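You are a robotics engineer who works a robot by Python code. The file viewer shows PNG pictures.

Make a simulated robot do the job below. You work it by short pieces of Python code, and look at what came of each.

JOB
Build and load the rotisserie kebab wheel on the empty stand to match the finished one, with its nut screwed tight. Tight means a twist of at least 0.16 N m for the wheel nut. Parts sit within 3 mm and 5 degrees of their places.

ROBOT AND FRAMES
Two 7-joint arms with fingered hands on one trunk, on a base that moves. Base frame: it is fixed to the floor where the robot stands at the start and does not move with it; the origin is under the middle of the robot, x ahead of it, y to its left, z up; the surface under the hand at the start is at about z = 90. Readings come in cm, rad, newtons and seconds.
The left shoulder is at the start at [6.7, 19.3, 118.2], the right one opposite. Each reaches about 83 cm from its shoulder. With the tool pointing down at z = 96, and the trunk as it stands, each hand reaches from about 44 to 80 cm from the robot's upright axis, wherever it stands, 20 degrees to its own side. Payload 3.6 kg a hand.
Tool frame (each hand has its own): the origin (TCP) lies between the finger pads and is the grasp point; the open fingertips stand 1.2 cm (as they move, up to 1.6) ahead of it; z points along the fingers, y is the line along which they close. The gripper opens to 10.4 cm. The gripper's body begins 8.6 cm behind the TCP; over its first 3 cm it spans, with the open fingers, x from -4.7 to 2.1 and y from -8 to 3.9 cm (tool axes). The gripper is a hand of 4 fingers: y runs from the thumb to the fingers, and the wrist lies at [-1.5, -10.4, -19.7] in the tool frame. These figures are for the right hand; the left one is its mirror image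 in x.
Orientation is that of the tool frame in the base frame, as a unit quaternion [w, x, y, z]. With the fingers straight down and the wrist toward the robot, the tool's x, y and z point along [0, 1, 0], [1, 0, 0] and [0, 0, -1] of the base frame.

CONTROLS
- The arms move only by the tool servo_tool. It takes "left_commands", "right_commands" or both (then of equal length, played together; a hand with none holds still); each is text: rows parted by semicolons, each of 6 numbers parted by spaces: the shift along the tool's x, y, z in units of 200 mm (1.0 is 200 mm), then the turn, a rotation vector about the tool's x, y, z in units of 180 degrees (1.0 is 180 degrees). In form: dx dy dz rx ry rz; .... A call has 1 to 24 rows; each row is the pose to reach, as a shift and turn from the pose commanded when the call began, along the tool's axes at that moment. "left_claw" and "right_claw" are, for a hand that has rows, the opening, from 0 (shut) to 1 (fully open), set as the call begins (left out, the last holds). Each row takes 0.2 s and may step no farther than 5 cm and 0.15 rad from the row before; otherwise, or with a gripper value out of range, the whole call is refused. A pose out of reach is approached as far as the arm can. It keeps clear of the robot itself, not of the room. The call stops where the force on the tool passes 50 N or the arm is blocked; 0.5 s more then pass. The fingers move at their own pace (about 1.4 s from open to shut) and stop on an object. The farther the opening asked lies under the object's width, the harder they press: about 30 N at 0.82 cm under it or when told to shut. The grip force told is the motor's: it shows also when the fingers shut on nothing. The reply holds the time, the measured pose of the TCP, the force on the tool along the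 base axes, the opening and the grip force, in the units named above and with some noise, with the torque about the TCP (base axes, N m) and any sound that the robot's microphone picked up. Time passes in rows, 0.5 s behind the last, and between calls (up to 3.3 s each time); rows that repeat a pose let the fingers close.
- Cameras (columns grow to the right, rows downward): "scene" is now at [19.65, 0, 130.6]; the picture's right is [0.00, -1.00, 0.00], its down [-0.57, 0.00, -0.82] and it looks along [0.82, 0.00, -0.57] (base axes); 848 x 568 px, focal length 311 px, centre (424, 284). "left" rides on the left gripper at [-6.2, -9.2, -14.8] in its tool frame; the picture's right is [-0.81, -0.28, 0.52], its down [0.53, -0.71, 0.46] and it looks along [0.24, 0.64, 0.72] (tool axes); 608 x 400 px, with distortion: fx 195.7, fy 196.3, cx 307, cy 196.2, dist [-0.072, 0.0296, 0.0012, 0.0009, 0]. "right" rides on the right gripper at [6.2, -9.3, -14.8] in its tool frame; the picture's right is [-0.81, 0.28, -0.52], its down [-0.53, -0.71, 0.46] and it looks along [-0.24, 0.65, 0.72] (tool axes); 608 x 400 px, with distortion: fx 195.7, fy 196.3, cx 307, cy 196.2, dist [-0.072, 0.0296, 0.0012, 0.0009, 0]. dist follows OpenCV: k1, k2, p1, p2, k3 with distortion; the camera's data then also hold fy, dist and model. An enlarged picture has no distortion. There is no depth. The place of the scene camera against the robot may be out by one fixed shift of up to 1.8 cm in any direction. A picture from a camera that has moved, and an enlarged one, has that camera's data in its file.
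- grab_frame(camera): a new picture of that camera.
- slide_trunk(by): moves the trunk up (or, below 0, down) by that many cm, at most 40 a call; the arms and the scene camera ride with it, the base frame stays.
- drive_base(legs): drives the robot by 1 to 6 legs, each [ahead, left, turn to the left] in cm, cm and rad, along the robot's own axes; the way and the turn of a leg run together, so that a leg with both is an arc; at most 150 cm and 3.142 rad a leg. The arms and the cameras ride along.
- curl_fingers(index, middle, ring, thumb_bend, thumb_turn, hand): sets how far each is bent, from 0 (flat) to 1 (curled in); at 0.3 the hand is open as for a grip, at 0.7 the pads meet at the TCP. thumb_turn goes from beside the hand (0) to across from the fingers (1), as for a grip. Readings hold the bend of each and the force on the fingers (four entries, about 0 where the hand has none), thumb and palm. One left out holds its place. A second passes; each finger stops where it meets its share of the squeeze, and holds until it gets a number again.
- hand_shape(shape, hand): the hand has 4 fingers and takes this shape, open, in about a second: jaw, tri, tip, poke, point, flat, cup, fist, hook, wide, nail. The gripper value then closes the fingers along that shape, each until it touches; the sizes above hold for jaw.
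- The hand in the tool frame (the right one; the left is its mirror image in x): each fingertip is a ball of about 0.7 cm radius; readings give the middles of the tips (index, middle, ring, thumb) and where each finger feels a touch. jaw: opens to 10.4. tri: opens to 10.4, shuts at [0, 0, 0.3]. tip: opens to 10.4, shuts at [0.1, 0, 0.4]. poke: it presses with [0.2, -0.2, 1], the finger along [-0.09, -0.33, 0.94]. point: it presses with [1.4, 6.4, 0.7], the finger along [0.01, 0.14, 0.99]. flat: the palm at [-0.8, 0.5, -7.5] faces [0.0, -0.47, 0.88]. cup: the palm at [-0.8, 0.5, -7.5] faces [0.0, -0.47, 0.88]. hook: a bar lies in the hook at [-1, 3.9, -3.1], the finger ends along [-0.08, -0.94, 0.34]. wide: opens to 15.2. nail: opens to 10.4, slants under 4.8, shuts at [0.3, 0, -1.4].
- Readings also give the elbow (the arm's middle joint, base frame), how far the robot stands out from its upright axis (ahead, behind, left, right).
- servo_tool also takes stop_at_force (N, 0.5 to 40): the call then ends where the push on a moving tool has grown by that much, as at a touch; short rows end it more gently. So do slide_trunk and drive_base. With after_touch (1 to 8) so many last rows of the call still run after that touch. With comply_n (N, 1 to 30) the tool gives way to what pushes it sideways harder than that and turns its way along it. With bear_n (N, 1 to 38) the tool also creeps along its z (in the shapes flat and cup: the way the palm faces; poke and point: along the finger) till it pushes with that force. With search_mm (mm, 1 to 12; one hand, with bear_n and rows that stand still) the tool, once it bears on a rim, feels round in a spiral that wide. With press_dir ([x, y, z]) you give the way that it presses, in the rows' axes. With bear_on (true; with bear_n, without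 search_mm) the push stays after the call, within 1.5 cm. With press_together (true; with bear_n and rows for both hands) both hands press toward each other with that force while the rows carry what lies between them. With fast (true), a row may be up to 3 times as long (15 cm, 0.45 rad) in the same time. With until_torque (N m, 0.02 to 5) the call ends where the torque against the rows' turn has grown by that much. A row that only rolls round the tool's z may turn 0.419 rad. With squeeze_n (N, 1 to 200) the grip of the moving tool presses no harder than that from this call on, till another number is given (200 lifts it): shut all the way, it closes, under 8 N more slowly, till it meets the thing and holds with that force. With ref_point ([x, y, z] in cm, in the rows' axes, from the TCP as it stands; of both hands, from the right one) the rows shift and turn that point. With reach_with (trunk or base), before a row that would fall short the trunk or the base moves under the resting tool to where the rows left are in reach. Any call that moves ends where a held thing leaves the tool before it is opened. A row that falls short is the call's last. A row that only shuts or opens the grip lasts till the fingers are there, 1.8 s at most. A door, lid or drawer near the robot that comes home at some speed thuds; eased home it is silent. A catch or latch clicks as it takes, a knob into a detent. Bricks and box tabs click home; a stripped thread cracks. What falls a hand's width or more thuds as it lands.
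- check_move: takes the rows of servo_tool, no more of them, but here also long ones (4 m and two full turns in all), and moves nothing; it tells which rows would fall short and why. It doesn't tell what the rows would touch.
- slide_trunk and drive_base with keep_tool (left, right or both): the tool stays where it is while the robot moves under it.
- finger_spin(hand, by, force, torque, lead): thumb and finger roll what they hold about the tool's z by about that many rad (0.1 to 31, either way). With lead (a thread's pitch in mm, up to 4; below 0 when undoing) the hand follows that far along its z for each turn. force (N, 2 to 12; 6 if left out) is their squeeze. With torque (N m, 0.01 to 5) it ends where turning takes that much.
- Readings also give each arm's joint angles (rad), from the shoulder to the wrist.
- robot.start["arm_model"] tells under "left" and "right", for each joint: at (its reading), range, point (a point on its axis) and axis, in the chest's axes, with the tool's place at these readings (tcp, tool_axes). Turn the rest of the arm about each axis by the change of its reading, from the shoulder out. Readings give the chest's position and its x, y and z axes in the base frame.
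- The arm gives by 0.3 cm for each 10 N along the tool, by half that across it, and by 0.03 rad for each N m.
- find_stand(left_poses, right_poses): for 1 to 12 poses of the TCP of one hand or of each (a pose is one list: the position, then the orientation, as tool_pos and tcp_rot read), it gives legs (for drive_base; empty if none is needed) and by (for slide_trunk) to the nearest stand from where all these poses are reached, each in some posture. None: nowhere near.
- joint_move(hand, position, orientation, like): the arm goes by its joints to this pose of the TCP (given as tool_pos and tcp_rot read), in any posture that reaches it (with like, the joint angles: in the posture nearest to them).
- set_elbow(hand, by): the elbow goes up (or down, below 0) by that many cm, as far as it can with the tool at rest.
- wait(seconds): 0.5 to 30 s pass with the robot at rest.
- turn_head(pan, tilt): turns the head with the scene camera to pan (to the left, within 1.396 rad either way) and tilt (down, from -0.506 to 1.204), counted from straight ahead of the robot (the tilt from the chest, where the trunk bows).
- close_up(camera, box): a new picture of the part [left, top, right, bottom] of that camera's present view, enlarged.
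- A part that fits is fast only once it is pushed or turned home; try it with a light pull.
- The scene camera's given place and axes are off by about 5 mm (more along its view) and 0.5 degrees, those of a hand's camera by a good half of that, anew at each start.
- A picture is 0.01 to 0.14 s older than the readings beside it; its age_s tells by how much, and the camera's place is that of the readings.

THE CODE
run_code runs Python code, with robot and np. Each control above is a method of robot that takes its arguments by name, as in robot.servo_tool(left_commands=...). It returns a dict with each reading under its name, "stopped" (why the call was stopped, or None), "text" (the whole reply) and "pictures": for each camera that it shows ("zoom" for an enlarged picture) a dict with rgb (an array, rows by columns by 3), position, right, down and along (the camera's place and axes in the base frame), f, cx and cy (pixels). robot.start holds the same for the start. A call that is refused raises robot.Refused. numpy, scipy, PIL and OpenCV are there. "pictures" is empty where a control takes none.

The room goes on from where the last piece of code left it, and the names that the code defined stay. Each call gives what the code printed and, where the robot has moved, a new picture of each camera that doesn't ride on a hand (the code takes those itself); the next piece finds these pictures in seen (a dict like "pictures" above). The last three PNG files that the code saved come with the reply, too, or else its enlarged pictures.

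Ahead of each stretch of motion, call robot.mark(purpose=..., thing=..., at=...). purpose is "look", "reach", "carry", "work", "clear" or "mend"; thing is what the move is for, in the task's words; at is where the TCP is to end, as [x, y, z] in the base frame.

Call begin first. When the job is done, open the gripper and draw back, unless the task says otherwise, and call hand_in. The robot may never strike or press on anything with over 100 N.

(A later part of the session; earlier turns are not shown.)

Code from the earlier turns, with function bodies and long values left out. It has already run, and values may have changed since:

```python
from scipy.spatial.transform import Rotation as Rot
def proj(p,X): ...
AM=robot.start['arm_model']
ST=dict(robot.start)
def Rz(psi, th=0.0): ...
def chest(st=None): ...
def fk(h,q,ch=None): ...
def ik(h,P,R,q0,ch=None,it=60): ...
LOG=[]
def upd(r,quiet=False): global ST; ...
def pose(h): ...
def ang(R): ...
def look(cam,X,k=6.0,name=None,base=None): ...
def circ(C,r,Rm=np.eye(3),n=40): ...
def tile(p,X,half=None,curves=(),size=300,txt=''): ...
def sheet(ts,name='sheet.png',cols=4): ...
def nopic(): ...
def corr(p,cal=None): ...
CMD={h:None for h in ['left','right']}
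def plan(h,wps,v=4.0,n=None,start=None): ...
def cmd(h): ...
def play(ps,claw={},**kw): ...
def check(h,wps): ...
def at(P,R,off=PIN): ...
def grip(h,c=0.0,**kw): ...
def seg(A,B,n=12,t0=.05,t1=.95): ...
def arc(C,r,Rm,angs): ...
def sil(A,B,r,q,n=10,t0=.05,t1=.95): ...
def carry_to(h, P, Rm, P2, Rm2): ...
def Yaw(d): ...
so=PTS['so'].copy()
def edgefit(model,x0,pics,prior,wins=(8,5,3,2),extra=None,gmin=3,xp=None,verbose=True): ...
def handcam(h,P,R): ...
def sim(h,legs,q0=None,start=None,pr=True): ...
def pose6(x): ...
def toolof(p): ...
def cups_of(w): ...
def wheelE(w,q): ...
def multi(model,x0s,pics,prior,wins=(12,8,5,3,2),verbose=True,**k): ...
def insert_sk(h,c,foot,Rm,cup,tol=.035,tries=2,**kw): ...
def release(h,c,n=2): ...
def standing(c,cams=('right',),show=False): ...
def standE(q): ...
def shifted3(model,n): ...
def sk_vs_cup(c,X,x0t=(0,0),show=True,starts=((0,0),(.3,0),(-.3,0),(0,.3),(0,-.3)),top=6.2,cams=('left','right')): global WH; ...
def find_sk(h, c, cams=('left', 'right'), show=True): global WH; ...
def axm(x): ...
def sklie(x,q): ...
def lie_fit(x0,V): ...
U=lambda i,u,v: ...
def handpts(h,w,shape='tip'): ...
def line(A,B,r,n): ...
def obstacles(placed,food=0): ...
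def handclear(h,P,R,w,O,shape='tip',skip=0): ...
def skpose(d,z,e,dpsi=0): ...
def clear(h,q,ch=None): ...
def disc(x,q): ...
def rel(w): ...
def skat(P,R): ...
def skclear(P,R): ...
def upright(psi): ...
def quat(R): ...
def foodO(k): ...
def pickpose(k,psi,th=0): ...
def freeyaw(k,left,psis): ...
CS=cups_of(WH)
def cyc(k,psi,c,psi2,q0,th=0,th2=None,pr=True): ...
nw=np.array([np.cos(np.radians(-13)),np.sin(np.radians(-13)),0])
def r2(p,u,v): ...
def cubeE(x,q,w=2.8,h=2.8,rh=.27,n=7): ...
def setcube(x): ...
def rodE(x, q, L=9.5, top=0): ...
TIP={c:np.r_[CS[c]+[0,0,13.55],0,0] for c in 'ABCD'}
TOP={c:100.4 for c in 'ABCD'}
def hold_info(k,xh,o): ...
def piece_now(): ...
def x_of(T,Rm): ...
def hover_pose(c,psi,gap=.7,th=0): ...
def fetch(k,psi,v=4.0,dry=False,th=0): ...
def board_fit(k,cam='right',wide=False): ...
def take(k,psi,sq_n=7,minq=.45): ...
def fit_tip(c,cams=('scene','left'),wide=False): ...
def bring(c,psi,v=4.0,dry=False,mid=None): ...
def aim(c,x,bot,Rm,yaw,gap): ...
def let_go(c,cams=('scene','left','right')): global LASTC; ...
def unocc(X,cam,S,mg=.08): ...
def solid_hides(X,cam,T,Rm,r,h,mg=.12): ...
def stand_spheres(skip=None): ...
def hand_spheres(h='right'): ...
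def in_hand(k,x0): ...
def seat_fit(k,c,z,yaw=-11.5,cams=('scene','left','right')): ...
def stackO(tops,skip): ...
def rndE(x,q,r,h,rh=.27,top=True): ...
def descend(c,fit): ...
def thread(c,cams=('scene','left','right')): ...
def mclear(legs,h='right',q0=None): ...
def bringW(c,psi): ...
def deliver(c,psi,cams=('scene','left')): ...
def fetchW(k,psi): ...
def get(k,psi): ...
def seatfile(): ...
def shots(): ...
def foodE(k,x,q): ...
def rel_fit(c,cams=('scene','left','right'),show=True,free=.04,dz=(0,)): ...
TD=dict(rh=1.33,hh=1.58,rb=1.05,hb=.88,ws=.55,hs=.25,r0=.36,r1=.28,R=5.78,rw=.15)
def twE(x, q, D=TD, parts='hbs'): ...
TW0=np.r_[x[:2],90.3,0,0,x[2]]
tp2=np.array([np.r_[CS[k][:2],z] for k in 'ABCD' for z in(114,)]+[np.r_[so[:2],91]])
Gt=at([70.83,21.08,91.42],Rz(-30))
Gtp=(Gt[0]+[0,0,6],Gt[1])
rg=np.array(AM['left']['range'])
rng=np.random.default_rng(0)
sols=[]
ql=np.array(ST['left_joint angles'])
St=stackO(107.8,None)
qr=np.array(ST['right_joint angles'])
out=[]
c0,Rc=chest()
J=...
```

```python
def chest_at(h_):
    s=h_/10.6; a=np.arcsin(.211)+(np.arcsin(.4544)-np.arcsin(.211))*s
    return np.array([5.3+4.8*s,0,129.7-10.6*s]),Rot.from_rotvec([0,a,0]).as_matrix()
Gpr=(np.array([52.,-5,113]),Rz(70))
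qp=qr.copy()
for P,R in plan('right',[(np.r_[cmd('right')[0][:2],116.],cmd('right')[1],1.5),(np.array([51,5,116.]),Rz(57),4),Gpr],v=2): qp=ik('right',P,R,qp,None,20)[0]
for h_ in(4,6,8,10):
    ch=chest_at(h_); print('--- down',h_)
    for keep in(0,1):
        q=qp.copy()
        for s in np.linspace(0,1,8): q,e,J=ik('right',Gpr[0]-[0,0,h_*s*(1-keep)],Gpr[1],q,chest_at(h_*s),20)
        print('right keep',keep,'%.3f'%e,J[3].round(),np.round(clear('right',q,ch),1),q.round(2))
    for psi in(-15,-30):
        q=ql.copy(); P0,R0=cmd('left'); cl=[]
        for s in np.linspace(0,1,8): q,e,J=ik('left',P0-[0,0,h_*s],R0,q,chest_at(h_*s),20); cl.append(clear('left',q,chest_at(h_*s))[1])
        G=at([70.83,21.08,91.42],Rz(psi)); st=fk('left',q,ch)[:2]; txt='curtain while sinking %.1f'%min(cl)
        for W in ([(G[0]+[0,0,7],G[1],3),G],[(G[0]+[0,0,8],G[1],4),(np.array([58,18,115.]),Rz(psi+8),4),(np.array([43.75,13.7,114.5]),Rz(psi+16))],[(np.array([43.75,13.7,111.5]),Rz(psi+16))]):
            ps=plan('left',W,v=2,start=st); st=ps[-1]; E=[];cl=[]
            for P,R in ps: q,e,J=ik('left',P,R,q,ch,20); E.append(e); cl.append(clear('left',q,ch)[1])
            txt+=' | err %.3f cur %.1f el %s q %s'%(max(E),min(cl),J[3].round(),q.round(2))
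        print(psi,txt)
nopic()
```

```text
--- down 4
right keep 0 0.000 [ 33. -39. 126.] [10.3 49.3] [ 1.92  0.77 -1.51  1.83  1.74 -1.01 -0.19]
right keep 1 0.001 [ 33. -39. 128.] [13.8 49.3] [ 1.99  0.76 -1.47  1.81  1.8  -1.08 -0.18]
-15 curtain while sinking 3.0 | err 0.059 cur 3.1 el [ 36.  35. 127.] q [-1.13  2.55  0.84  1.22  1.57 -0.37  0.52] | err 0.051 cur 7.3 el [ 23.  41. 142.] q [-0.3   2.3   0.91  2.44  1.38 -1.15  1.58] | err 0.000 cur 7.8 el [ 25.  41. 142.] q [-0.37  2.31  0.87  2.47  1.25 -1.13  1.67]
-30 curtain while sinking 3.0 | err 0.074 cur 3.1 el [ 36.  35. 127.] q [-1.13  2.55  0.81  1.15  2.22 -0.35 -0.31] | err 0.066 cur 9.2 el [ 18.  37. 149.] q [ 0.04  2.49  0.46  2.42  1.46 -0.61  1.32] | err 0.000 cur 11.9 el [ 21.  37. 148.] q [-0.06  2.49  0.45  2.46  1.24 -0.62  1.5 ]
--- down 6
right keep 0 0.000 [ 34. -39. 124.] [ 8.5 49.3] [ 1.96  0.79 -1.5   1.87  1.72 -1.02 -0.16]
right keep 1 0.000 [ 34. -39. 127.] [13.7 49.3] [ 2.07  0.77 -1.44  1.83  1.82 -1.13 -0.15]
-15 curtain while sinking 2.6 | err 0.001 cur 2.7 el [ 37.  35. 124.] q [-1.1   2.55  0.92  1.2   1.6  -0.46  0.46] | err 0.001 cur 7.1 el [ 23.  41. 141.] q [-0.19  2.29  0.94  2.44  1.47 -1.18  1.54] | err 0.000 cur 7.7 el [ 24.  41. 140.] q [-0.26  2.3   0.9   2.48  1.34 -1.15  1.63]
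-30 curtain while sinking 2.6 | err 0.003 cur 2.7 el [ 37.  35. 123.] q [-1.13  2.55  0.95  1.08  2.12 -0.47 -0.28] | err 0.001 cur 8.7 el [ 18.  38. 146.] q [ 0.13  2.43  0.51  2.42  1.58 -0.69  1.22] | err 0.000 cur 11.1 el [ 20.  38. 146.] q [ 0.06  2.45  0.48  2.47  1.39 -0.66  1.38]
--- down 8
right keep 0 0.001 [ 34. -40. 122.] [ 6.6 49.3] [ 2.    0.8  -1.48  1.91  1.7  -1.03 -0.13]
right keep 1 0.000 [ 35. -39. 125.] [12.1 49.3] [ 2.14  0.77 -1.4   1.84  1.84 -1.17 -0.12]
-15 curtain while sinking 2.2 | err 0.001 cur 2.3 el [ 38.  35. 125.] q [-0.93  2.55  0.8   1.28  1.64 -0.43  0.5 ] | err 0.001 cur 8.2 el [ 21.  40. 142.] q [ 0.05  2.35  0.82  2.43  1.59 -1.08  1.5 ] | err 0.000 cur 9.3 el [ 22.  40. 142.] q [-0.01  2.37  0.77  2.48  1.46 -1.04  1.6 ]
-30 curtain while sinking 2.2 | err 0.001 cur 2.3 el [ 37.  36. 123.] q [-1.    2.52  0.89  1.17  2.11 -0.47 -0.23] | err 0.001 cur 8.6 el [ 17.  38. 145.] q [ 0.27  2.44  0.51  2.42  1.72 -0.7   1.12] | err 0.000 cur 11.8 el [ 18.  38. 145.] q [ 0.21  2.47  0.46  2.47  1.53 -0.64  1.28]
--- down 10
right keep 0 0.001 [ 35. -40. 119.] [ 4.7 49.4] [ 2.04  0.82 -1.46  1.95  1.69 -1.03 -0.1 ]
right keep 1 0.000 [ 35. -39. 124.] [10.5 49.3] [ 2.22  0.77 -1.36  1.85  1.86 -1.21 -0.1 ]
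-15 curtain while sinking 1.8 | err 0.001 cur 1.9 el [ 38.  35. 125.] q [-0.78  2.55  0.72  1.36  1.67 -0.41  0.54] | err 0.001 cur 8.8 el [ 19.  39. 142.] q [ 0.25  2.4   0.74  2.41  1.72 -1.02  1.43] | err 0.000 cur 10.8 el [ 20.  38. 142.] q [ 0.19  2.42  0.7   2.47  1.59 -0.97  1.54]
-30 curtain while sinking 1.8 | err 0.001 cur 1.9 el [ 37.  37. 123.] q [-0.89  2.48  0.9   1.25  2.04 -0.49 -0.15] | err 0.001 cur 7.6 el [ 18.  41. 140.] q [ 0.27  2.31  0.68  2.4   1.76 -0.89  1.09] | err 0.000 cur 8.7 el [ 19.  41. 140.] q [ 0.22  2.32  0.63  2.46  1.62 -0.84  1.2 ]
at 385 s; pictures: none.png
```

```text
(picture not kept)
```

```python
Gpr=(np.array([52.,-5.5,113.5]),Rz(70)); P0,R0=cmd('right')
W=[(np.r_[P0[:2],116.],R0,1.5),(np.array([50.5,5,116.]),Rz(57),4),Gpr]; mclear([W])
robot.mark(purpose='clear',thing='corn slice',at=Gpr[0].tolist())
r=play({'right':plan('right',W,v=3.6)})
for c in 'ABCD': TOP[c]=107.83
def spinE(x,q):
    # x: middle of the spindle's tip, rx, ry
    Rm=pose6(np.r_[x[:5],x[5]]); t=x[:3]; z=Rm[:,2]; E=[sil(t-z*.25,t-z*2.0,.295,q,8,0,1),arc(t,.215,Rm,np.arange(0,360,30))]
    c=[t-z*2.45+Rm@np.array([a,b,0])*.47 for a,b in((1,1),(-1,1),(-1,-1),(1,-1))]
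    v=(q['position']-t)@Yaw(-12); nr=[[0,1],[-1,0],[0,-1],[1,0]]; vis=[v[:2]@a>0 for a in nr]
    for i in range(4):
        if vis[i]: E.append(seg(c[i],c[(i+1)%4],4,.2,.8))
        if vis[i]!=vis[i-1]: E.append(seg(c[i],c[i]-z*5,8,.1,1))
    return np.vstack(E)
SP=np.r_[so[:2],112.6,0,0,-12.5]
def allE(x,q): return np.vstack([rodE(x[5*i:5*i+5],q,3.2) for i in range(4)]+[spinE(x[20:26],q)])
def fit_all(cams=('scene','left','right')):
    global SP
    X=np.r_[so[:2],110.5]; V=[look(cm,X,{'scene':4.6,'left':2.9,'right':2.9}[cm]) for cm in cams]
    x0=np.r_[np.concatenate([TIP[c] for c in 'ABCD']),SP,np.zeros(9)]; m=shifted3(allE,26)
    x=edgefit(m,x0,V,[.15,.15,.08,.5,.5]*4+[.2,.2,.1,.7,.7,2]+[.08]*3+[.12]*3+[.04]*3,wins=(8,5,3,2),verbose=False)
    for i,c in enumerate('ABCD'): TIP[c]=x[5*i:5*i+5]; print(c,TIP[c])
    SP=x[20:26]; print('spindle',SP,'shifts',x[26:].round(2),edgefit.inl)
    T=np.array([TIP[c][:2] for c in 'ABCD']); ce=T.mean(0); a=np.degrees(np.arctan2(*(T-ce).T[::-1]))-[0,90,180,-90]; a=(a+180)%360-180
    print('centre',ce,'radii',np.linalg.norm(T-ce,axis=1),'yaws',a,a.mean())
    sheet([tile(p,X,8,[m(x,corr(p))[:,:3]],640,p['cam']) for p in V]); return ce,a.mean()
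ce,ya=fit_all()
```

```text
arm clear of model 12.4, of stand 10.6 end elbow [ 32. -38. 131.]
r at [ 52.06  -5.66 113.58] err [ 0.06 -0.16  0.08] rot err [-0.1  0.  -0.3] F [0.1, -0.1, -0.2] w 4.87 g 0.0 el [ 32. -38. 131.] q [ 1.85  0.75 -1.53  1.75  1.78 -1.02 -0.25]
["right joints allow a turn about the tool's z of: [3.491, -2.443]"]
A [ 49.383  12.465 111.91    0.114  -0.267]
B [ 44.903  19.303 111.958   0.287  -0.131]
C [ 38.127  14.935 111.859  -0.522   0.848]
D [ 42.523   7.997 111.919   0.071  -0.321]
spindle [ 43.73   13.649 112.65    0.069   0.063 -14.057] shifts [ 0.   -0.09 -0.02 -0.04 -0.16  0.07 -0.    0.03  0.01] ['126/136', '125/136', '128/136']
centre [43.734 13.675] radii [5.777 5.748 5.746 5.806] yaws [-12.089 -11.731 -12.666 -12.038] -12.131054523026904
at 388 s; pictures: scene, sheet.png
```

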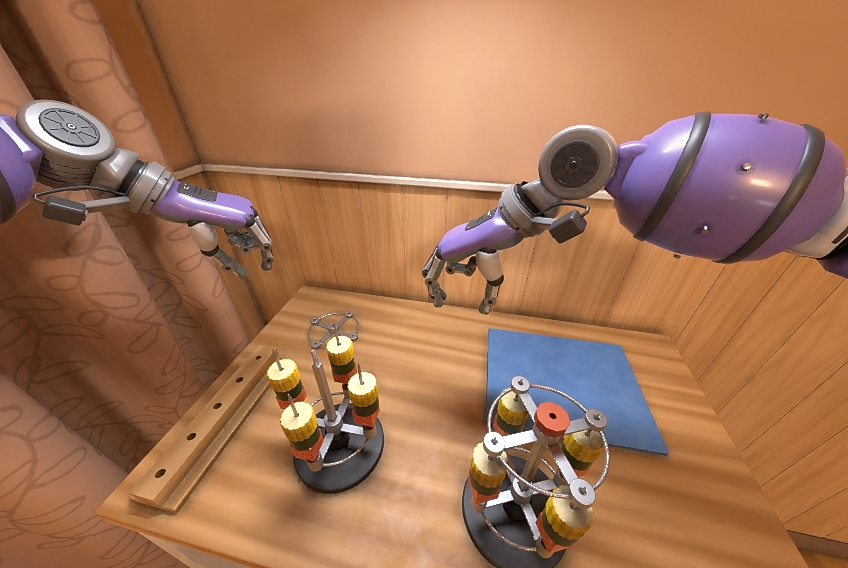

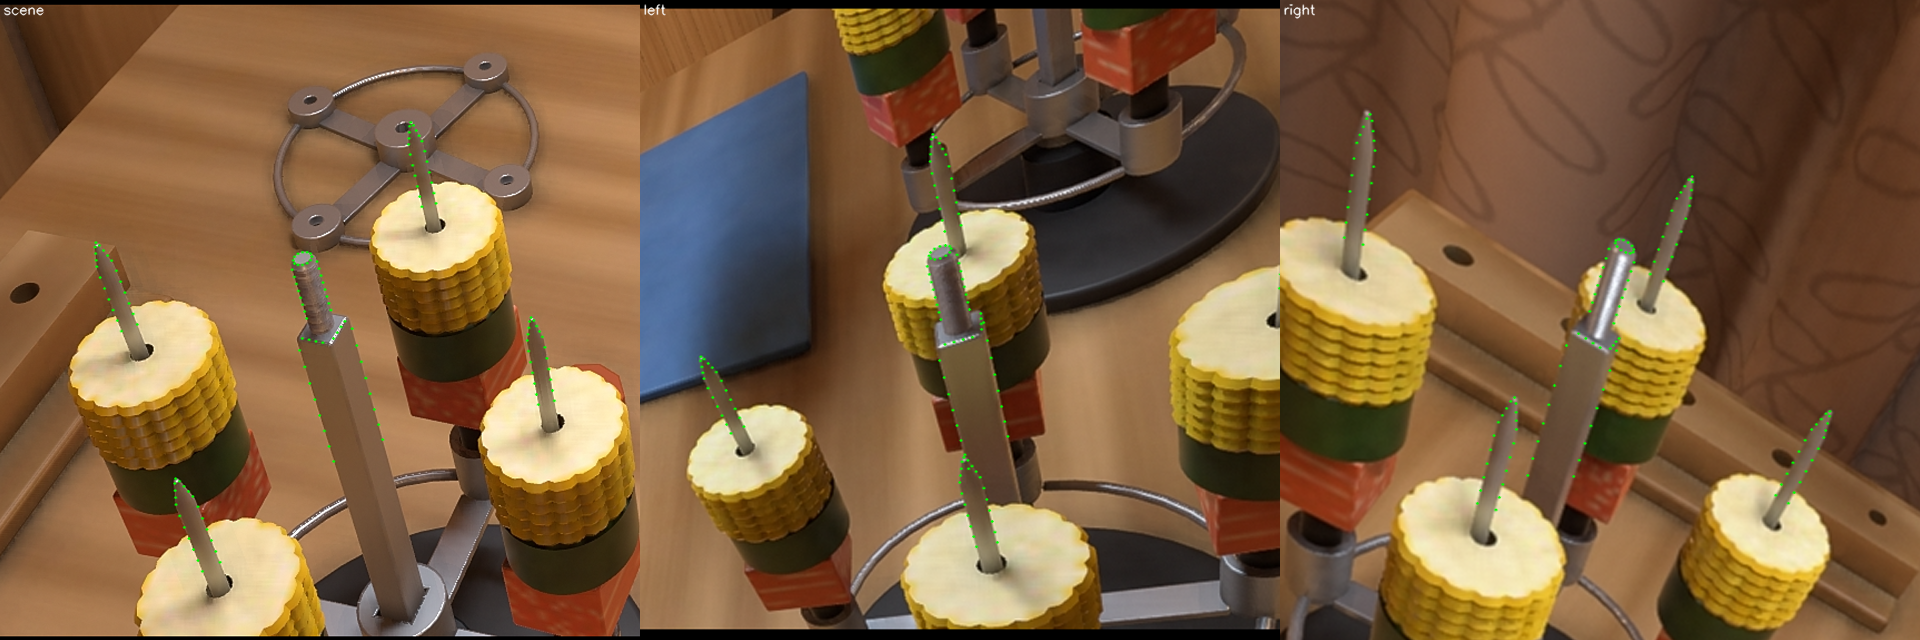

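```python
def cube_check(C,z=103.15,yaw=-12,cams=('scene','left','right'),S=None,name=''):
    x0=np.r_[C[:2],z,0,0,yaw]; setcube(x0); V=[look(cm,x0[:3]-[0,0,1],{'scene':6,'left':4.5,'right':4.5}[cm]) for cm in cams]; MK={}
    for p in V:
        q=corr(p); A=foodE('m',x0,q)[:,:3]; MK[p['cam']]=unocc(A,q['position'],S)&~solid_hides(A+[0,0,-.02],q['position'],x0[:3]+[0,0,4.7],np.eye(3),1.8,4.55,.05)
        if MK[p['cam']].sum()<3: MK[p['cam']][:3]=True
    m=shifted3(lambda x,q:foodE('m',x[:6],q)[MK[q['cam']]],6)
    x=multi(m,[np.r_[x0+[0,0,0,0,0,a],np.zeros(9)] for a in(-8,-4,0,4,8)],V,[.2,.2,.2,.7,.7,10]+[.08]*3+[.12]*3+[.03]*3,wins=(10,6,3,2),verbose=False)
    print(name,x[:6].round(2),edgefit.inl); return x[:6],[tile(p,x[:3]-[0,0,1],3.5,[m(x,corr(p))[:,:3]],300,name+' '+p['cam']) for p in V]
ts=[]
for c in 'ABCD': ts+=cube_check(CS[c],S=stand_spheres(c),name=c)[1]
sheet(ts,cols=6)
```

```text
A [ 49.45  12.49 103.21   0.08  -0.16 -12.53] ['16/16', '20/20', '17/17']
B [ 44.82  19.27 103.18  -0.11   0.06 -10.42] ['14/14', '16/17', '10/12']
C [ 37.98  14.9  103.17   0.06  -0.04 -10.35] ['24/24', '19/19', '22/23']
D [ 42.56   8.05 103.12  -0.05  -0.19 -14.58] ['22/22', '11/11', '18/19']
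at 388 s; pictures: sheet.png
```

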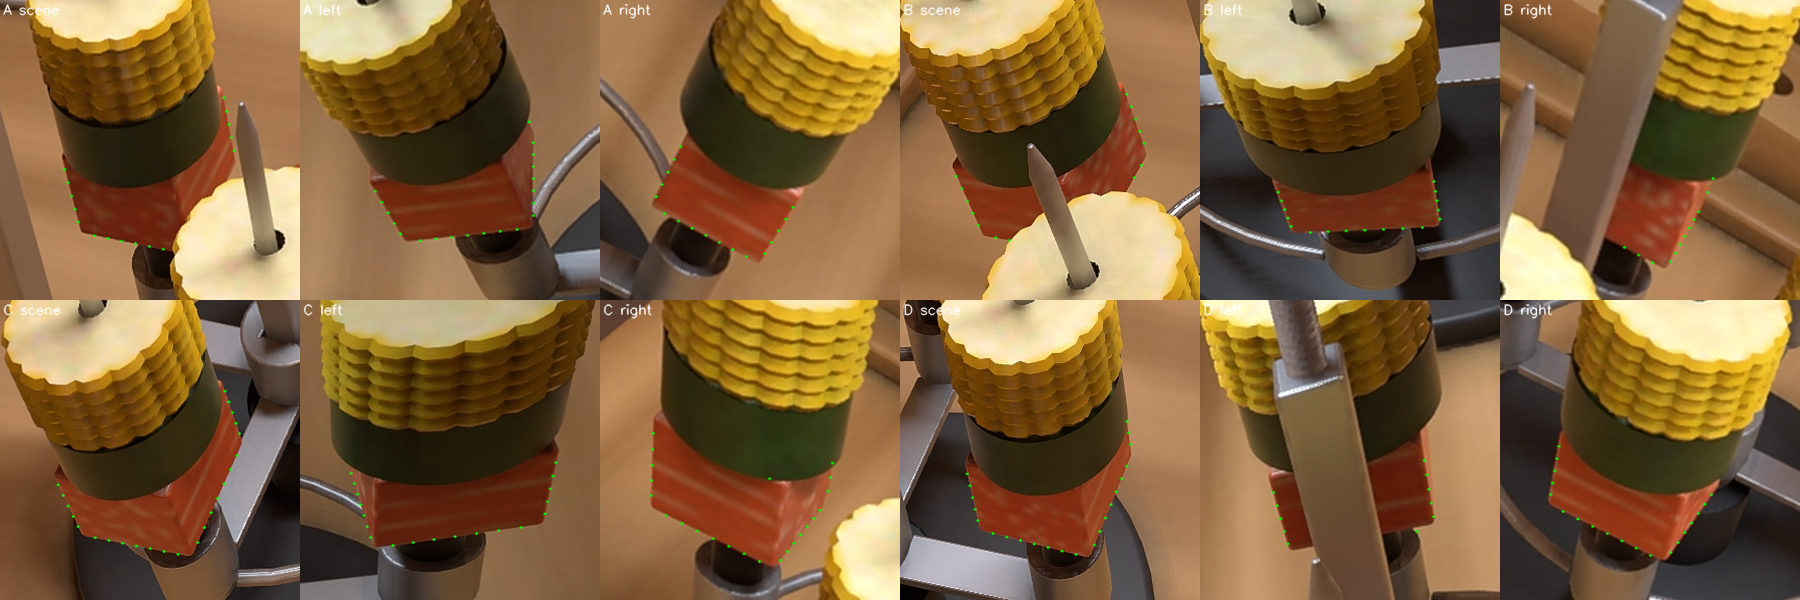

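```python
psiT=-22; Gt=at([70.83,21.08,91.42],Rz(psiT)); G1=(np.array([65.,22.5,110.]),Rz(psiT))
sim('left',[[G1]])
robot.mark(purpose='reach',thing='top wheel',at=Gt[0].tolist())
r=upd(robot.hand_shape(shape='tri',hand='left'))
r=play({'left':plan('left',[G1],v=3.5)},claw={'left':4.0/10.4})
r=upd(robot.slide_trunk(by=-8)); CMD['left']=CMD['right']=None
print(r['text'])
print(clear('left',ST['left_joint angles']),clear('right',ST['right_joint angles']))
Gtp=(Gt[0]+[0,0,3],Gt[1]); sim('left',[[Gtp],[Gt]]); check('left',[Gtp,Gt]); nopic()
```

```text
-> [ 65.   22.5 110. ] [-22.   0.   0.] model 13.5 curtain 3.6 err 0.001 margin j2 0.07 el [ 31.  37. 141.] q [-0.81  2.5   0.64  1.42  2.08 -0.48  0.09]
l at [ 65.03  22.55 109.94] err [ 0.03  0.05 -0.06] rot err [ 0.1 -0.1  0.1] F [0.7, 0.3, -0.4] w 3.98 g 0.1 el [ 31.  37. 140.] q [-0.84  2.48  0.68  1.41  2.03 -0.5   0.12]
["left joints allow a turn about the tool's z of: [0.873, -0.175]"]
t: 393.1
left_tool_pos: [65.0, 22.64, 101.9]
left_tcp_rot: [-0.001, 0.828, 0.561, -0.001]
left_ft_force: [0.3, 1.0, -0.8]
left_moment: [-0.02, -0.02, -0.04]
left_width: 3.98
left_grip_force: 0.2
left_shape: tri
left_bend: [0.54, 0.55, 0.95, 0.55, 1.0]
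left_finger forces: [0.1, 0.1, 0.1, 0.0, 0.0, 0.1]
left_fingertips: [[-0.75, 2.67, 0.42], [0.88, 2.72, 0.45], [2.46, -0.68, -5.46], [-0.04, -2.71, 0.34]]
left_joint angles: [-0.541, 2.344, 0.721, 1.625, 1.772, -0.557, 0.333]
left_elbow: [31.7, 39.97, 131.45]
right_tool_pos: [51.98, -5.55, 105.67]
right_tcp_rot: [-0.002, 0.172, 0.985, -0.002]
right_ft_force: [0.4, -0.4, -0.7]
right_moment: [-0.01, -0.04, 0.02]
right_width: 4.87
right_grip_force: 0.1
right_shape: tri
right_bend: [0.52, 0.51, 0.95, 0.52, 1.0]
right_finger forces: [0.0, 0.0, 0.0, 0.0, 0.1, 0.0]
right_fingertips: [[0.9, 3.06, 0.38], [-0.86, 3.22, 0.36], [-2.4, -0.64, -5.49], [0.05, -3.31, 0.31]]
right_joint angles: [1.614, 0.688, -0.894, 1.925, 1.491, -1.421, -0.113]
right_elbow: [35.89, -37.37, 112.2]
trunk travel left (down, up): [-43.4, 10.2]
robot x, y, heading: [5.11, -0.0, -0.002]
stands out: [66.4, 26.0, 48.1, 44.9]
chest position: [9.43, 0.06, 121.28]
chest axes: [[0.9067, 0.0001, -0.4217], [-0.0001, 1.0, 0.0001], [0.4217, 0.0, 0.9067]]
head pan, tilt: [0.0, 0.606]
(np.float64(7.688216958128441), np.float64(6.672790380868911)) (np.float64(6.5990498538046545), np.float64(49.786602764115926))
 -> [70.8 21.1 94.8] [-22.   0.  -0.] model 7.7 curtain 6.8 err 0.000 margin j2 0.06 el [ 37.  36. 126.] q [-0.84  2.51  0.82  1.3   1.87 -0.47  0.18]
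 -> [70.8 21.1 91.8] [-22.  -0.   0.] model 8.0 curtain 9.8 err 0.001 margin j2 0.04 el [ 38.  36. 125.] q [-0.9   2.53  0.81  1.27  1.85 -0.41  0.19]
every row is in reach
left fingertips at the last pose, as now bent (base frame): [[73.0, 19.2, 91.4], [73.7, 20.8, 91.4], [71.1, 23.6, 97.3], [68.2, 22.0, 91.5]]
at 393 s; pictures: scene, none.png
```

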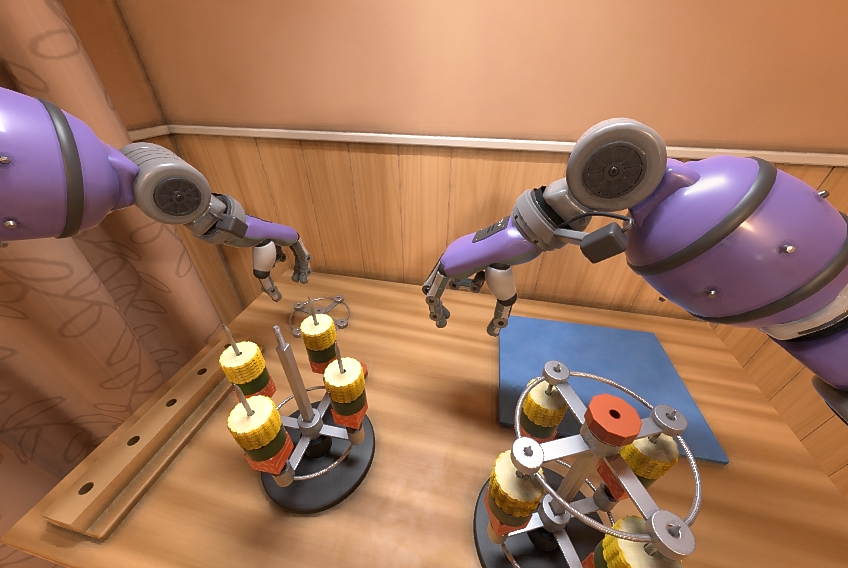

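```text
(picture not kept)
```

```python
r=play({'left':plan('left',[(Gtp[0]+[-.5,0,2.5],Gt[1],1.5),Gtp],v=3)})
def tw_fit(x0,cams,pr,S=None,size=560,k={'scene':5,'left':2.4,'right':3.5},wins=(10,6,3,2),starts=((0,0),)):
    V=[look(cm,x0[:3]+[0,0,1],k[cm]) for cm in cams]; S=hand_spheres('left') if S is None else S; MK={}
    for p in V: q=corr(p); MK[p['cam']]=unocc(twE(x0,q)[:,:3],q['position'],S)
    m=shifted3(lambda x,q:twE(x[:6],q)[MK[q['cam']]],6)
    x=multi(m,[np.r_[x0+[a,b,0,0,0,0],np.zeros(9)] for a,b in starts],V,list(pr)+[.1]*3+[.12]*3+[.08]*3,wins=wins,verbose=False)
    P,R=toolof(V[list(cams).index('left')]); o=R.T@(x[:3]+x[6:9]-P)
    print('wheel',x[:6].round(2),'shifts',x[6:].round(2),edgefit.inl,'in tool',o)
    sheet([tile(p,x[:3]+[0,0,1],8,[m(x,corr(p))[:,:3]],size,p['cam']) for p in V]); return x,o
x,o=tw_fit(TW0,('scene','left'),[.3,.3,.02,.05,.05,2],S=np.vstack([hand_spheres('left'),stand_spheres()]),starts=((0,0),(.3,0),(-.3,0),(0,.3),(0,-.3)))
```

```text
l at [70.85 21.03 94.54] err [ 0.02 -0.05 -0.25] rot err [-0.  -0.  -0.4] F [0.1, 0.0, 0.2] w 3.98 g 0.1 el [ 37.  36. 126.] q [-0.84  2.51  0.82  1.3   1.87 -0.47  0.17]
["left joints allow a turn about the tool's z of: [0.698, 0.0]"]
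wheel [70.83 21.05 90.29  0.02 -0.   62.62] shifts [ 0.09 -0.02 -0.18 -0.    0.    0.   -0.06  0.01  0.03] ['125/128', '134/140'] in tool [0.001 0.008 4.548]
at 394 s; pictures: scene, sheet.png
```

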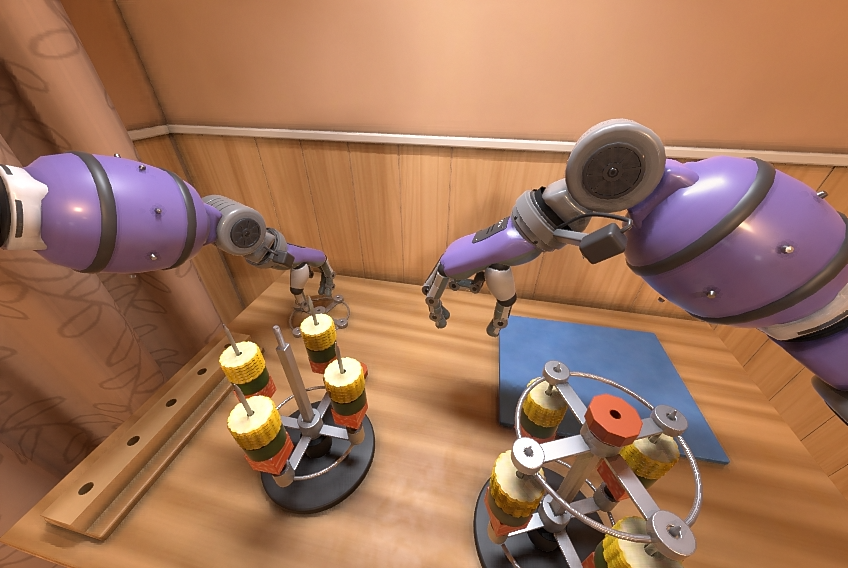

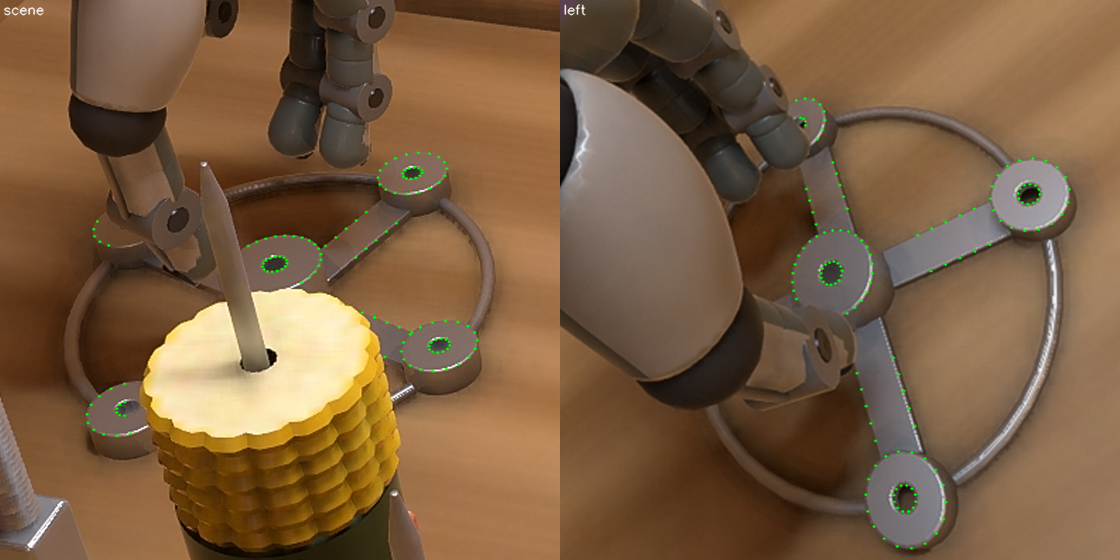

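```python
P0,R0=cmd('left'); G=(P0-[0,0,o[2]-1.55],R0)
robot.mark(purpose='reach',thing='top wheel',at=G[0].tolist())
r=play({'left':plan('left',[G],v=1.2)},stop_at_force=2.5)
x,o=tw_fit(TW0,('scene','left'),[.3,.3,.02,.05,.05,2],S=np.vstack([hand_spheres('left'),stand_spheres()]))
if 1.35<o[2]<1.68 and np.hypot(*o[:2])<.25:
    grip('left',1.4/10.4,squeeze_n=14)
    x,o=tw_fit(TW0,('scene','left'),[.3,.3,.05,1,1,3],S=np.vstack([hand_spheres('left'),stand_spheres()]))
```

```text
l at [70.88 21.05 91.8 ] err [ 0.05  -0.03   0.008] rot err [-0.  -0.2 -0.3] F [0.0, -0.4, -0.8] w 3.98 g 0.0 el [ 38.  36. 125.] q [-0.9   2.52  0.82  1.27  1.86 -0.42  0.18]
["left joints allow a turn about the tool's z of: [0.0, 0.0]"]
wheel [70.84 21.06 90.3   0.01 -0.   62.58] shifts [ 0.07 -0.02 -0.13  0.    0.   -0.   -0.04  0.01  0.01] ['101/105', '110/118'] in tool [ 0.028 -0.039  1.682]
at 396 s; pictures: scene, sheet.png
```

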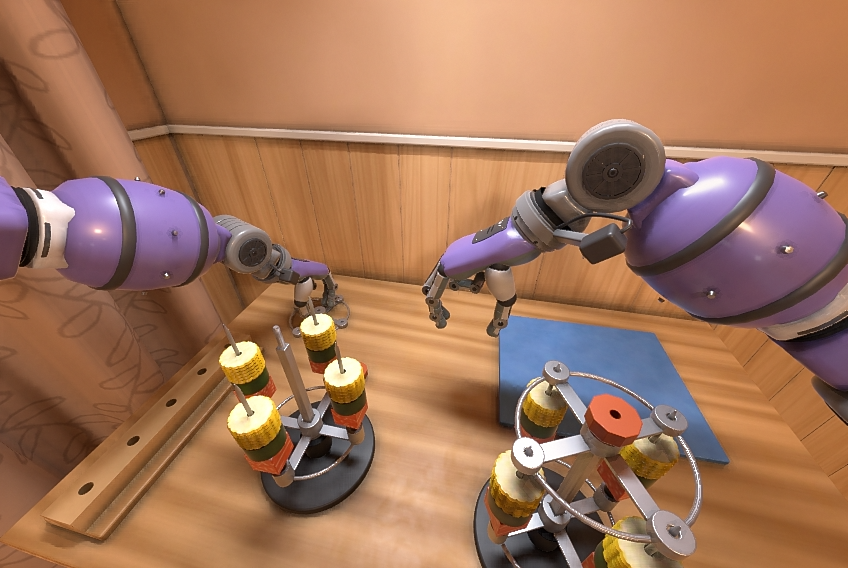

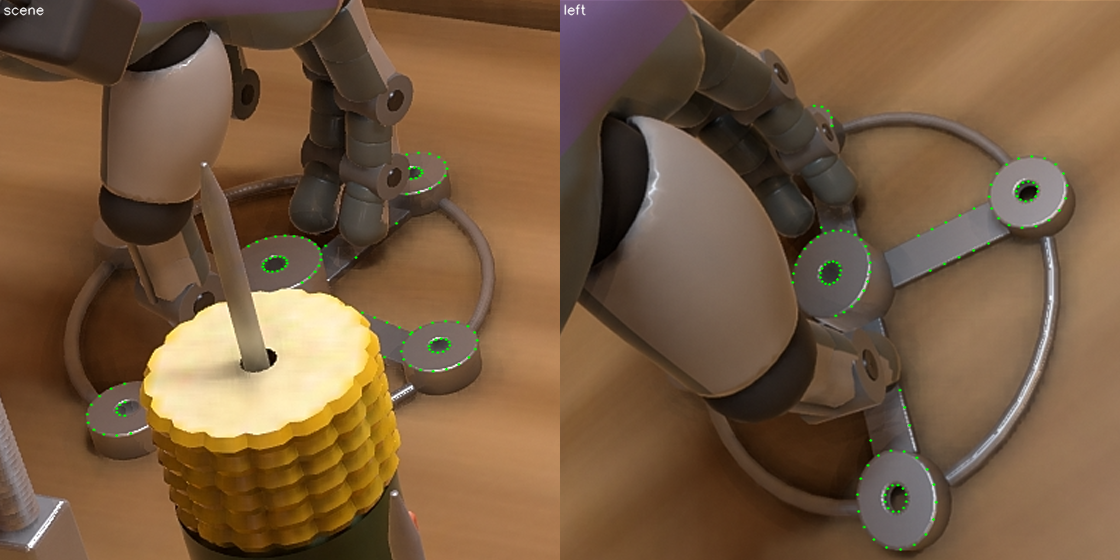

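```python
P0,R0=cmd('left'); G=(P0-[0,0,.16],R0)
r=play({'left':[G]},stop_at_force=2.5)
grip('left',1.4/10.4,squeeze_n=14)
x,o=tw_fit(TW0,('scene','left'),[.3,.3,.05,1,1,3],S=np.vstack([hand_spheres('left'),stand_spheres()]))
```

```text
l at [70.9  20.95 91.69] err [ 0.07  -0.13   0.058] rot err [-0.  -0.2 -0.4] F [-0.3, -0.1, -0.1] w 3.98 g 0.0 el [ 38.  36. 125.] q [-0.91  2.52  0.82  1.27  1.86 -0.41  0.18]
["left joints allow a turn about the tool's z of: [0.0, 0.0]"]
l at [70.9  20.94 91.66] err [ 0.07  -0.14   0.028] rot err [-0.  -0.2 -0.4] F [-0.6, 0.5, 0.2] w 2.14 g 13.7 el [ 38.  36. 125.] q [-0.91  2.52  0.82  1.27  1.86 -0.41  0.18]
["left joints allow a turn about the tool's z of: [0.0, 0.0]"]
tips [[-0.88, 1.72, 0.34], [0.92, 1.85, 0.26], [2.53, -0.73, -6.25], [0.07, -1.6, 0.15]] ff [4.1, 6.3, 0.1, 0.0, 11.1, 0.0]
wheel [70.96 20.99 90.29  0.09 -0.03 64.29] shifts [ 0.03 -0.01 -0.11  0.   -0.    0.   -0.01 -0.    0.06] ['110/115', '105/115'] in tool [0.047 0.153 1.51 ]
at 398 s; pictures: scene, sheet.png
```

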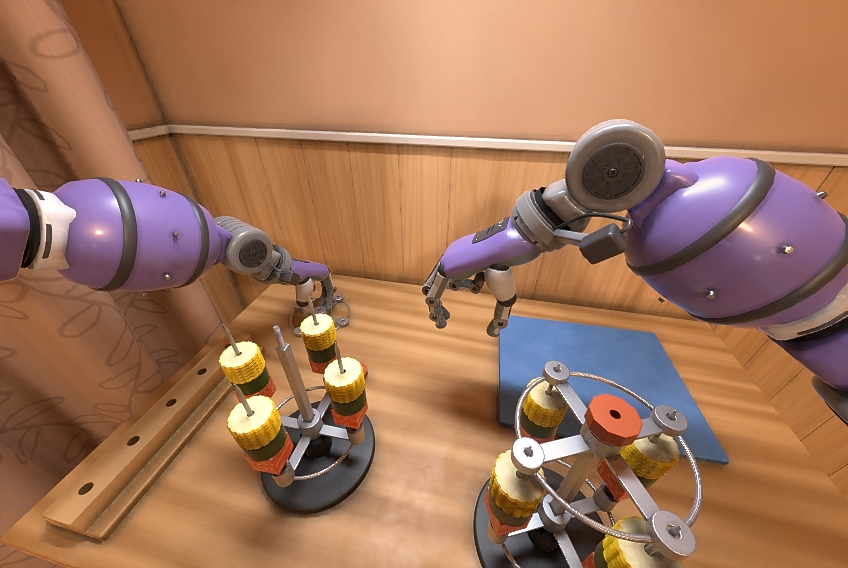

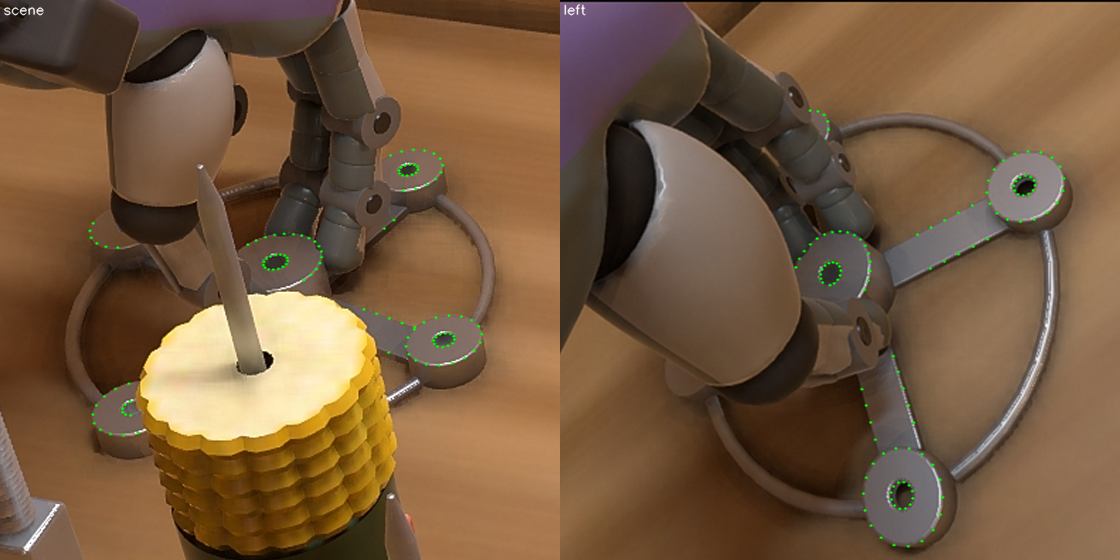

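```python
P0,R0=cmd('left'); Pm,Rr=pose('left'); TWo=o.copy(); TWR=Rr.T@pose6(x[:6])
def tw_now():
    P,R=pose('left'); return x_of(P+R@TWo,R@TWR)
dpsi=(ya-(x[5]-90)); print(dpsi); psiW=ang(R0)[0]+dpsi
G1=(np.array([63.5,19.5,107.]),Rz(psiT+dpsi*.4)); W=[(P0+[0,0,4],R0,2.5),G1]; sim('left',[W])
robot.mark(purpose='carry',thing='top wheel',at=[43.73,13.67,114.6])
r=play({'left':plan('left',W,v=3)}); print(ST['left_finger forces'])
r=upd(robot.slide_trunk(by=8)); CMD['left']=CMD['right']=None
print(pose('left')[0],ST['left_finger forces'],ST['left_joint angles'],ST['right_elbow'],pose('right')[0],ST['chest position'],clear('right',ST['right_joint angles']))
print(tw_now()); x,o=tw_fit(tw_now(),('scene','left','right'),[.3,.3,.2,3,3,3])
```

```text
13.583707584685257
 -> [ 63.5  19.5 107. ] [-17.   0.  -0.] model 8.3 curtain 8.5 err 0.001 margin j2 0.04 el [ 31.  39. 136.] q [-0.37  2.42  0.67  1.73  1.72 -0.62  0.61]
l at [ 63.46  19.59 106.94] err [-0.04  0.09 -0.06] rot err [-0.  -0.  -0.4] F [-0.1, -0.2, -1.1] w 2.22 g 14.0 el [ 31.  40. 133.] q [-0.47  2.34  0.84  1.73  1.62 -0.74  0.61]
["left joints allow a turn about the tool's z of: [1.396, -1.222]"]
[4.4, 6.8, 0.0, 0.0, 11.1, 0.0]
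[ 63.52  19.35 114.69] [4.3, 7.0, 0.1, 0.1, 11.2, 0.0] [-0.73, 2.475, 0.75, 1.543, 1.794, -0.627, 0.478] [32.75, -34.39, 118.94] [ 52.06  -5.4  113.47] [5.45, -0.05, 129.7] (np.float64(9.559521986828642), np.float64(49.79529647845288))
[ 63.683  19.353 113.18    0.179   0.054  70.042]
wheel [ 63.7   19.51 113.31   0.16   0.74  68.86] shifts [ 0.09 -0.01 -0.04 -0.01 -0.01  0.09 -0.06  0.02  0.  ] ['158/167', '100/116', '165/185'] in tool [0.073 0.155 1.498]
at 402 s; pictures: scene, sheet.png
```

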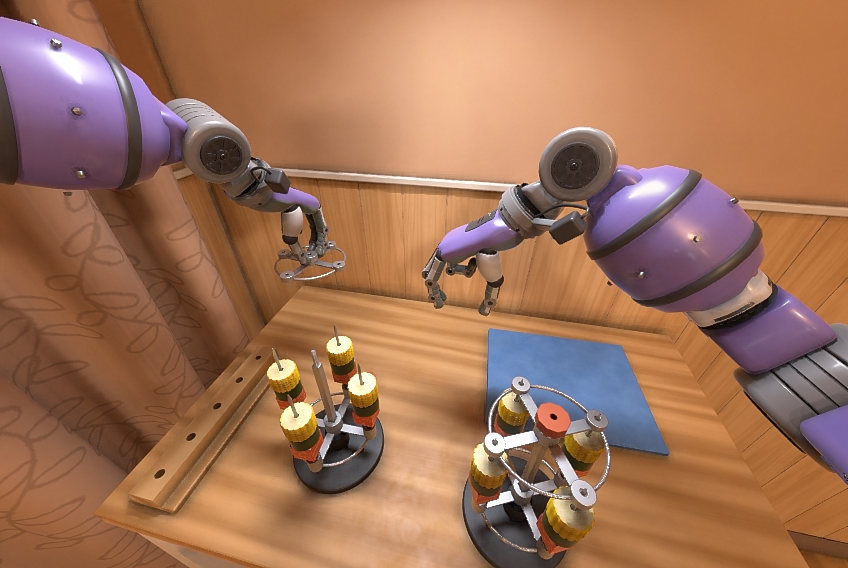

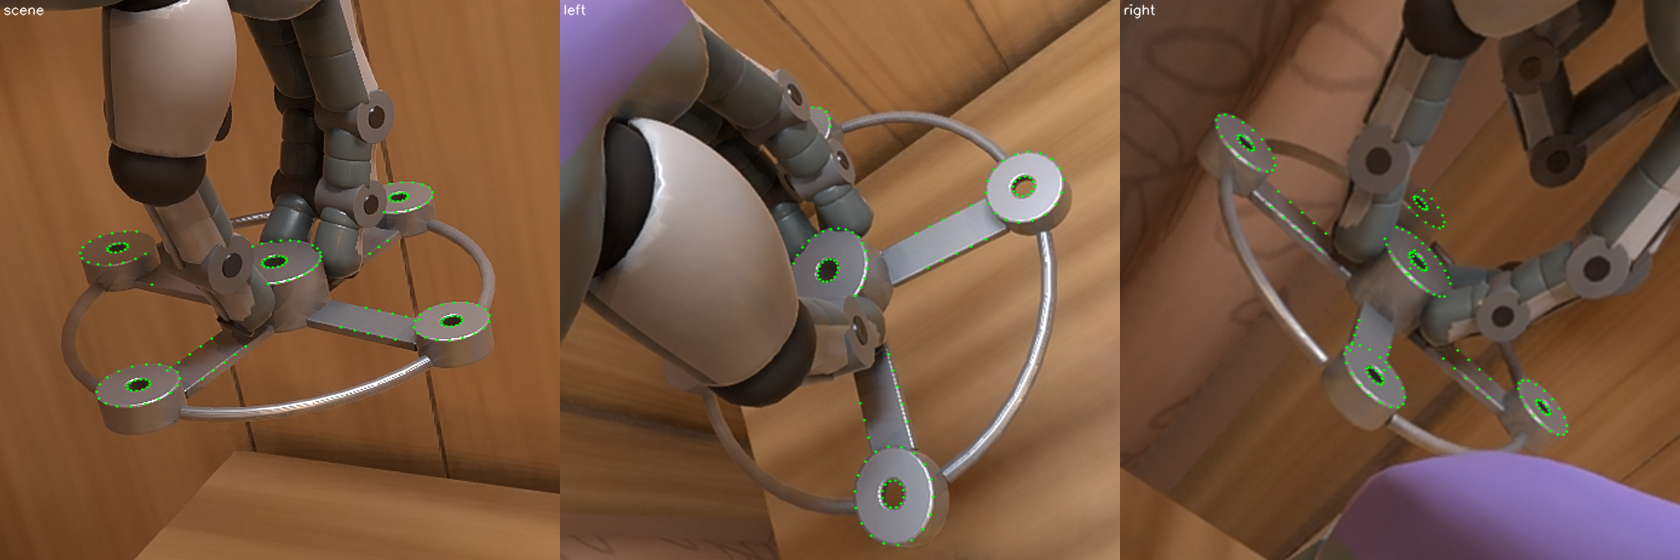

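```python
Pm,Rr=pose('left'); Rw=pose6(x[:6])
G=carry_to('left',x[:3],Rw,np.r_[SP[:2],113.15],Yaw(ya+90)); print(G[0],ang(G[1]))
W=[((cmd('left')[0]+G[0])/2+[0,0,.9],G[1],4),G]; sim('left',[W,[(G[0]-[0,0,3.2],G[1])]]); check('left',[W[0],G,(G[0]-[0,0,3.2],G[1])])
TWo=o.copy(); TWR=Rr.T@Rw
robot.mark(purpose='carry',thing='top wheel',at=G[0].tolist())
r=play({'left':plan('left',W,v=3)}); print(ST['left_finger forces'])
def tw_vs_tips(cams=('scene','left','right'),free=.03):
    x0=tw_now(); X=np.r_[so[:2],111.8]; V=[look(cm,X,{'scene':4.4,'left':2.1,'right':2.7}[cm]) for cm in cams]; S=hand_spheres('left'); MK={}
    t0=np.r_[np.concatenate([TIP[c] for c in 'ABCD']),SP]; Rm=pose6(x0); o_=x0[:3]
    Wsp=[np.r_[o_+Rm[:,2]*z,1.3] for z in(.5,1.1)]+[np.r_[o_+Rm@Yaw(90*k)@np.array([r_,0,.3]),rr] for k in range(4) for r_,rr in((1.8,.6),(2.6,.6),(3.4,.6),(4.2,.6),(5.78,1.05))]
    Wsp=np.vstack([Wsp,np.c_[circ(o_+[0,0,.15],5.78,n=100),np.full(100,.2)]])
    for p in V:
        q=corr(p); MK[p['cam']]=np.r_[unocc(twE(x0,q)[:,:3],q['position'],S),unocc(allE(t0,q)[:,:3],q['position'],np.vstack([S,Wsp]))]
    m=shifted3(lambda x,q:np.vstack([twE(x[:6],q),allE(x[6:32],q)])[MK[q['cam']]],32)
    pr=[.2,.2,.15,2,2,2]+[free,free,.02,.2,.2]*4+[free,free,.02,.2,.2,.5]+[.12]*3+[.12]*3+[.06]*3
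    x=multi(m,[np.r_[x0+[a,b,0,0,0,0],t0,-a,-b,np.zeros(7)] for a,b in((0,0),(.15,0),(-.15,0),(0,.15),(0,-.15))],V,pr,wins=(9,5,3,2),verbose=False)
    Rm=pose6(x[:6]); print('wheel',x[:6].round(2),'pred',x0.round(2),'shifts',x[32:].round(2),edgefit.inl)
    print('hub-spindle',x[:3]-x[26:29]); 
    for i,c in enumerate('ABCD'):
        d=x[6+5*i:9+5*i]; B=[x[:3]+Rm@Yaw(90*k)@np.array([TD['R'],0,0]) for k in range(4)]; b=min(B,key=lambda b:np.linalg.norm(b-d)); print(c,(b-d).round(2),end='  ')
    print(); sheet([tile(p,X,8,[m(x,corr(p))[:,:3]],640,p['cam']) for p in V]); return x
xw=tw_vs_tips()
```

```text
[ 43.558  13.466 114.528] [-7.669  0.156 -0.825]
 -> [ 43.6  13.5 114.5] [-8.  0. -1.] model 8.6 curtain 10.3 err 0.001 margin j4 0.08 el [ 22.  38. 149.] q [-0.32  2.43  0.6   2.44  1.17 -0.82  1.62]
 -> [ 43.6  13.5 111.3] [-8.  0. -1.] model 5.4 curtain 10.1 err 0.000 margin j4 0.06 el [ 24.  38. 148.] q [-0.43  2.43  0.59  2.45  1.   -0.84  1.74]
every row is in reach
left fingertips at the last pose, as now bent (base frame): [[45.0, 12.5, 111.4], [45.4, 14.4, 111.4], [43.3, 16.2, 118.2], [41.9, 13.8, 111.4]]
l at [ 43.5   13.66 114.83] err [-0.058  0.194  0.302] rot err [-0.3 -0.1 -0. ] F [-0.9, 1.3, -1.4] w 2.09 g 14.2 el [ 22.  41. 146.] q [-0.43  2.3   0.77  2.43  1.2  -0.97  1.52]
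["left joints allow a turn about the tool's z of: [2.967, -1.222]"]
[6.5, 9.0, 0.0, 0.1, 11.5, 0.0]
wheel [ 43.81  13.87 113.46   0.04  -0.35  74.61] pred [ 43.69  13.71 113.33  -0.27  -0.12  77.83] shifts [-0.04 -0.07 -0.   -0.05 -0.17  0.03 -0.03 -0.    0.05] ['237/263', '161/179', '236/271']
hub-spindle [0.091 0.228 0.82 ]
A [-0.01 -0.13  1.58]  B [0.44 0.14 1.52]  C [0.12 0.47 1.56]  D [-0.24  0.31  1.53]
at 404 s; pictures: scene, sheet.png
```

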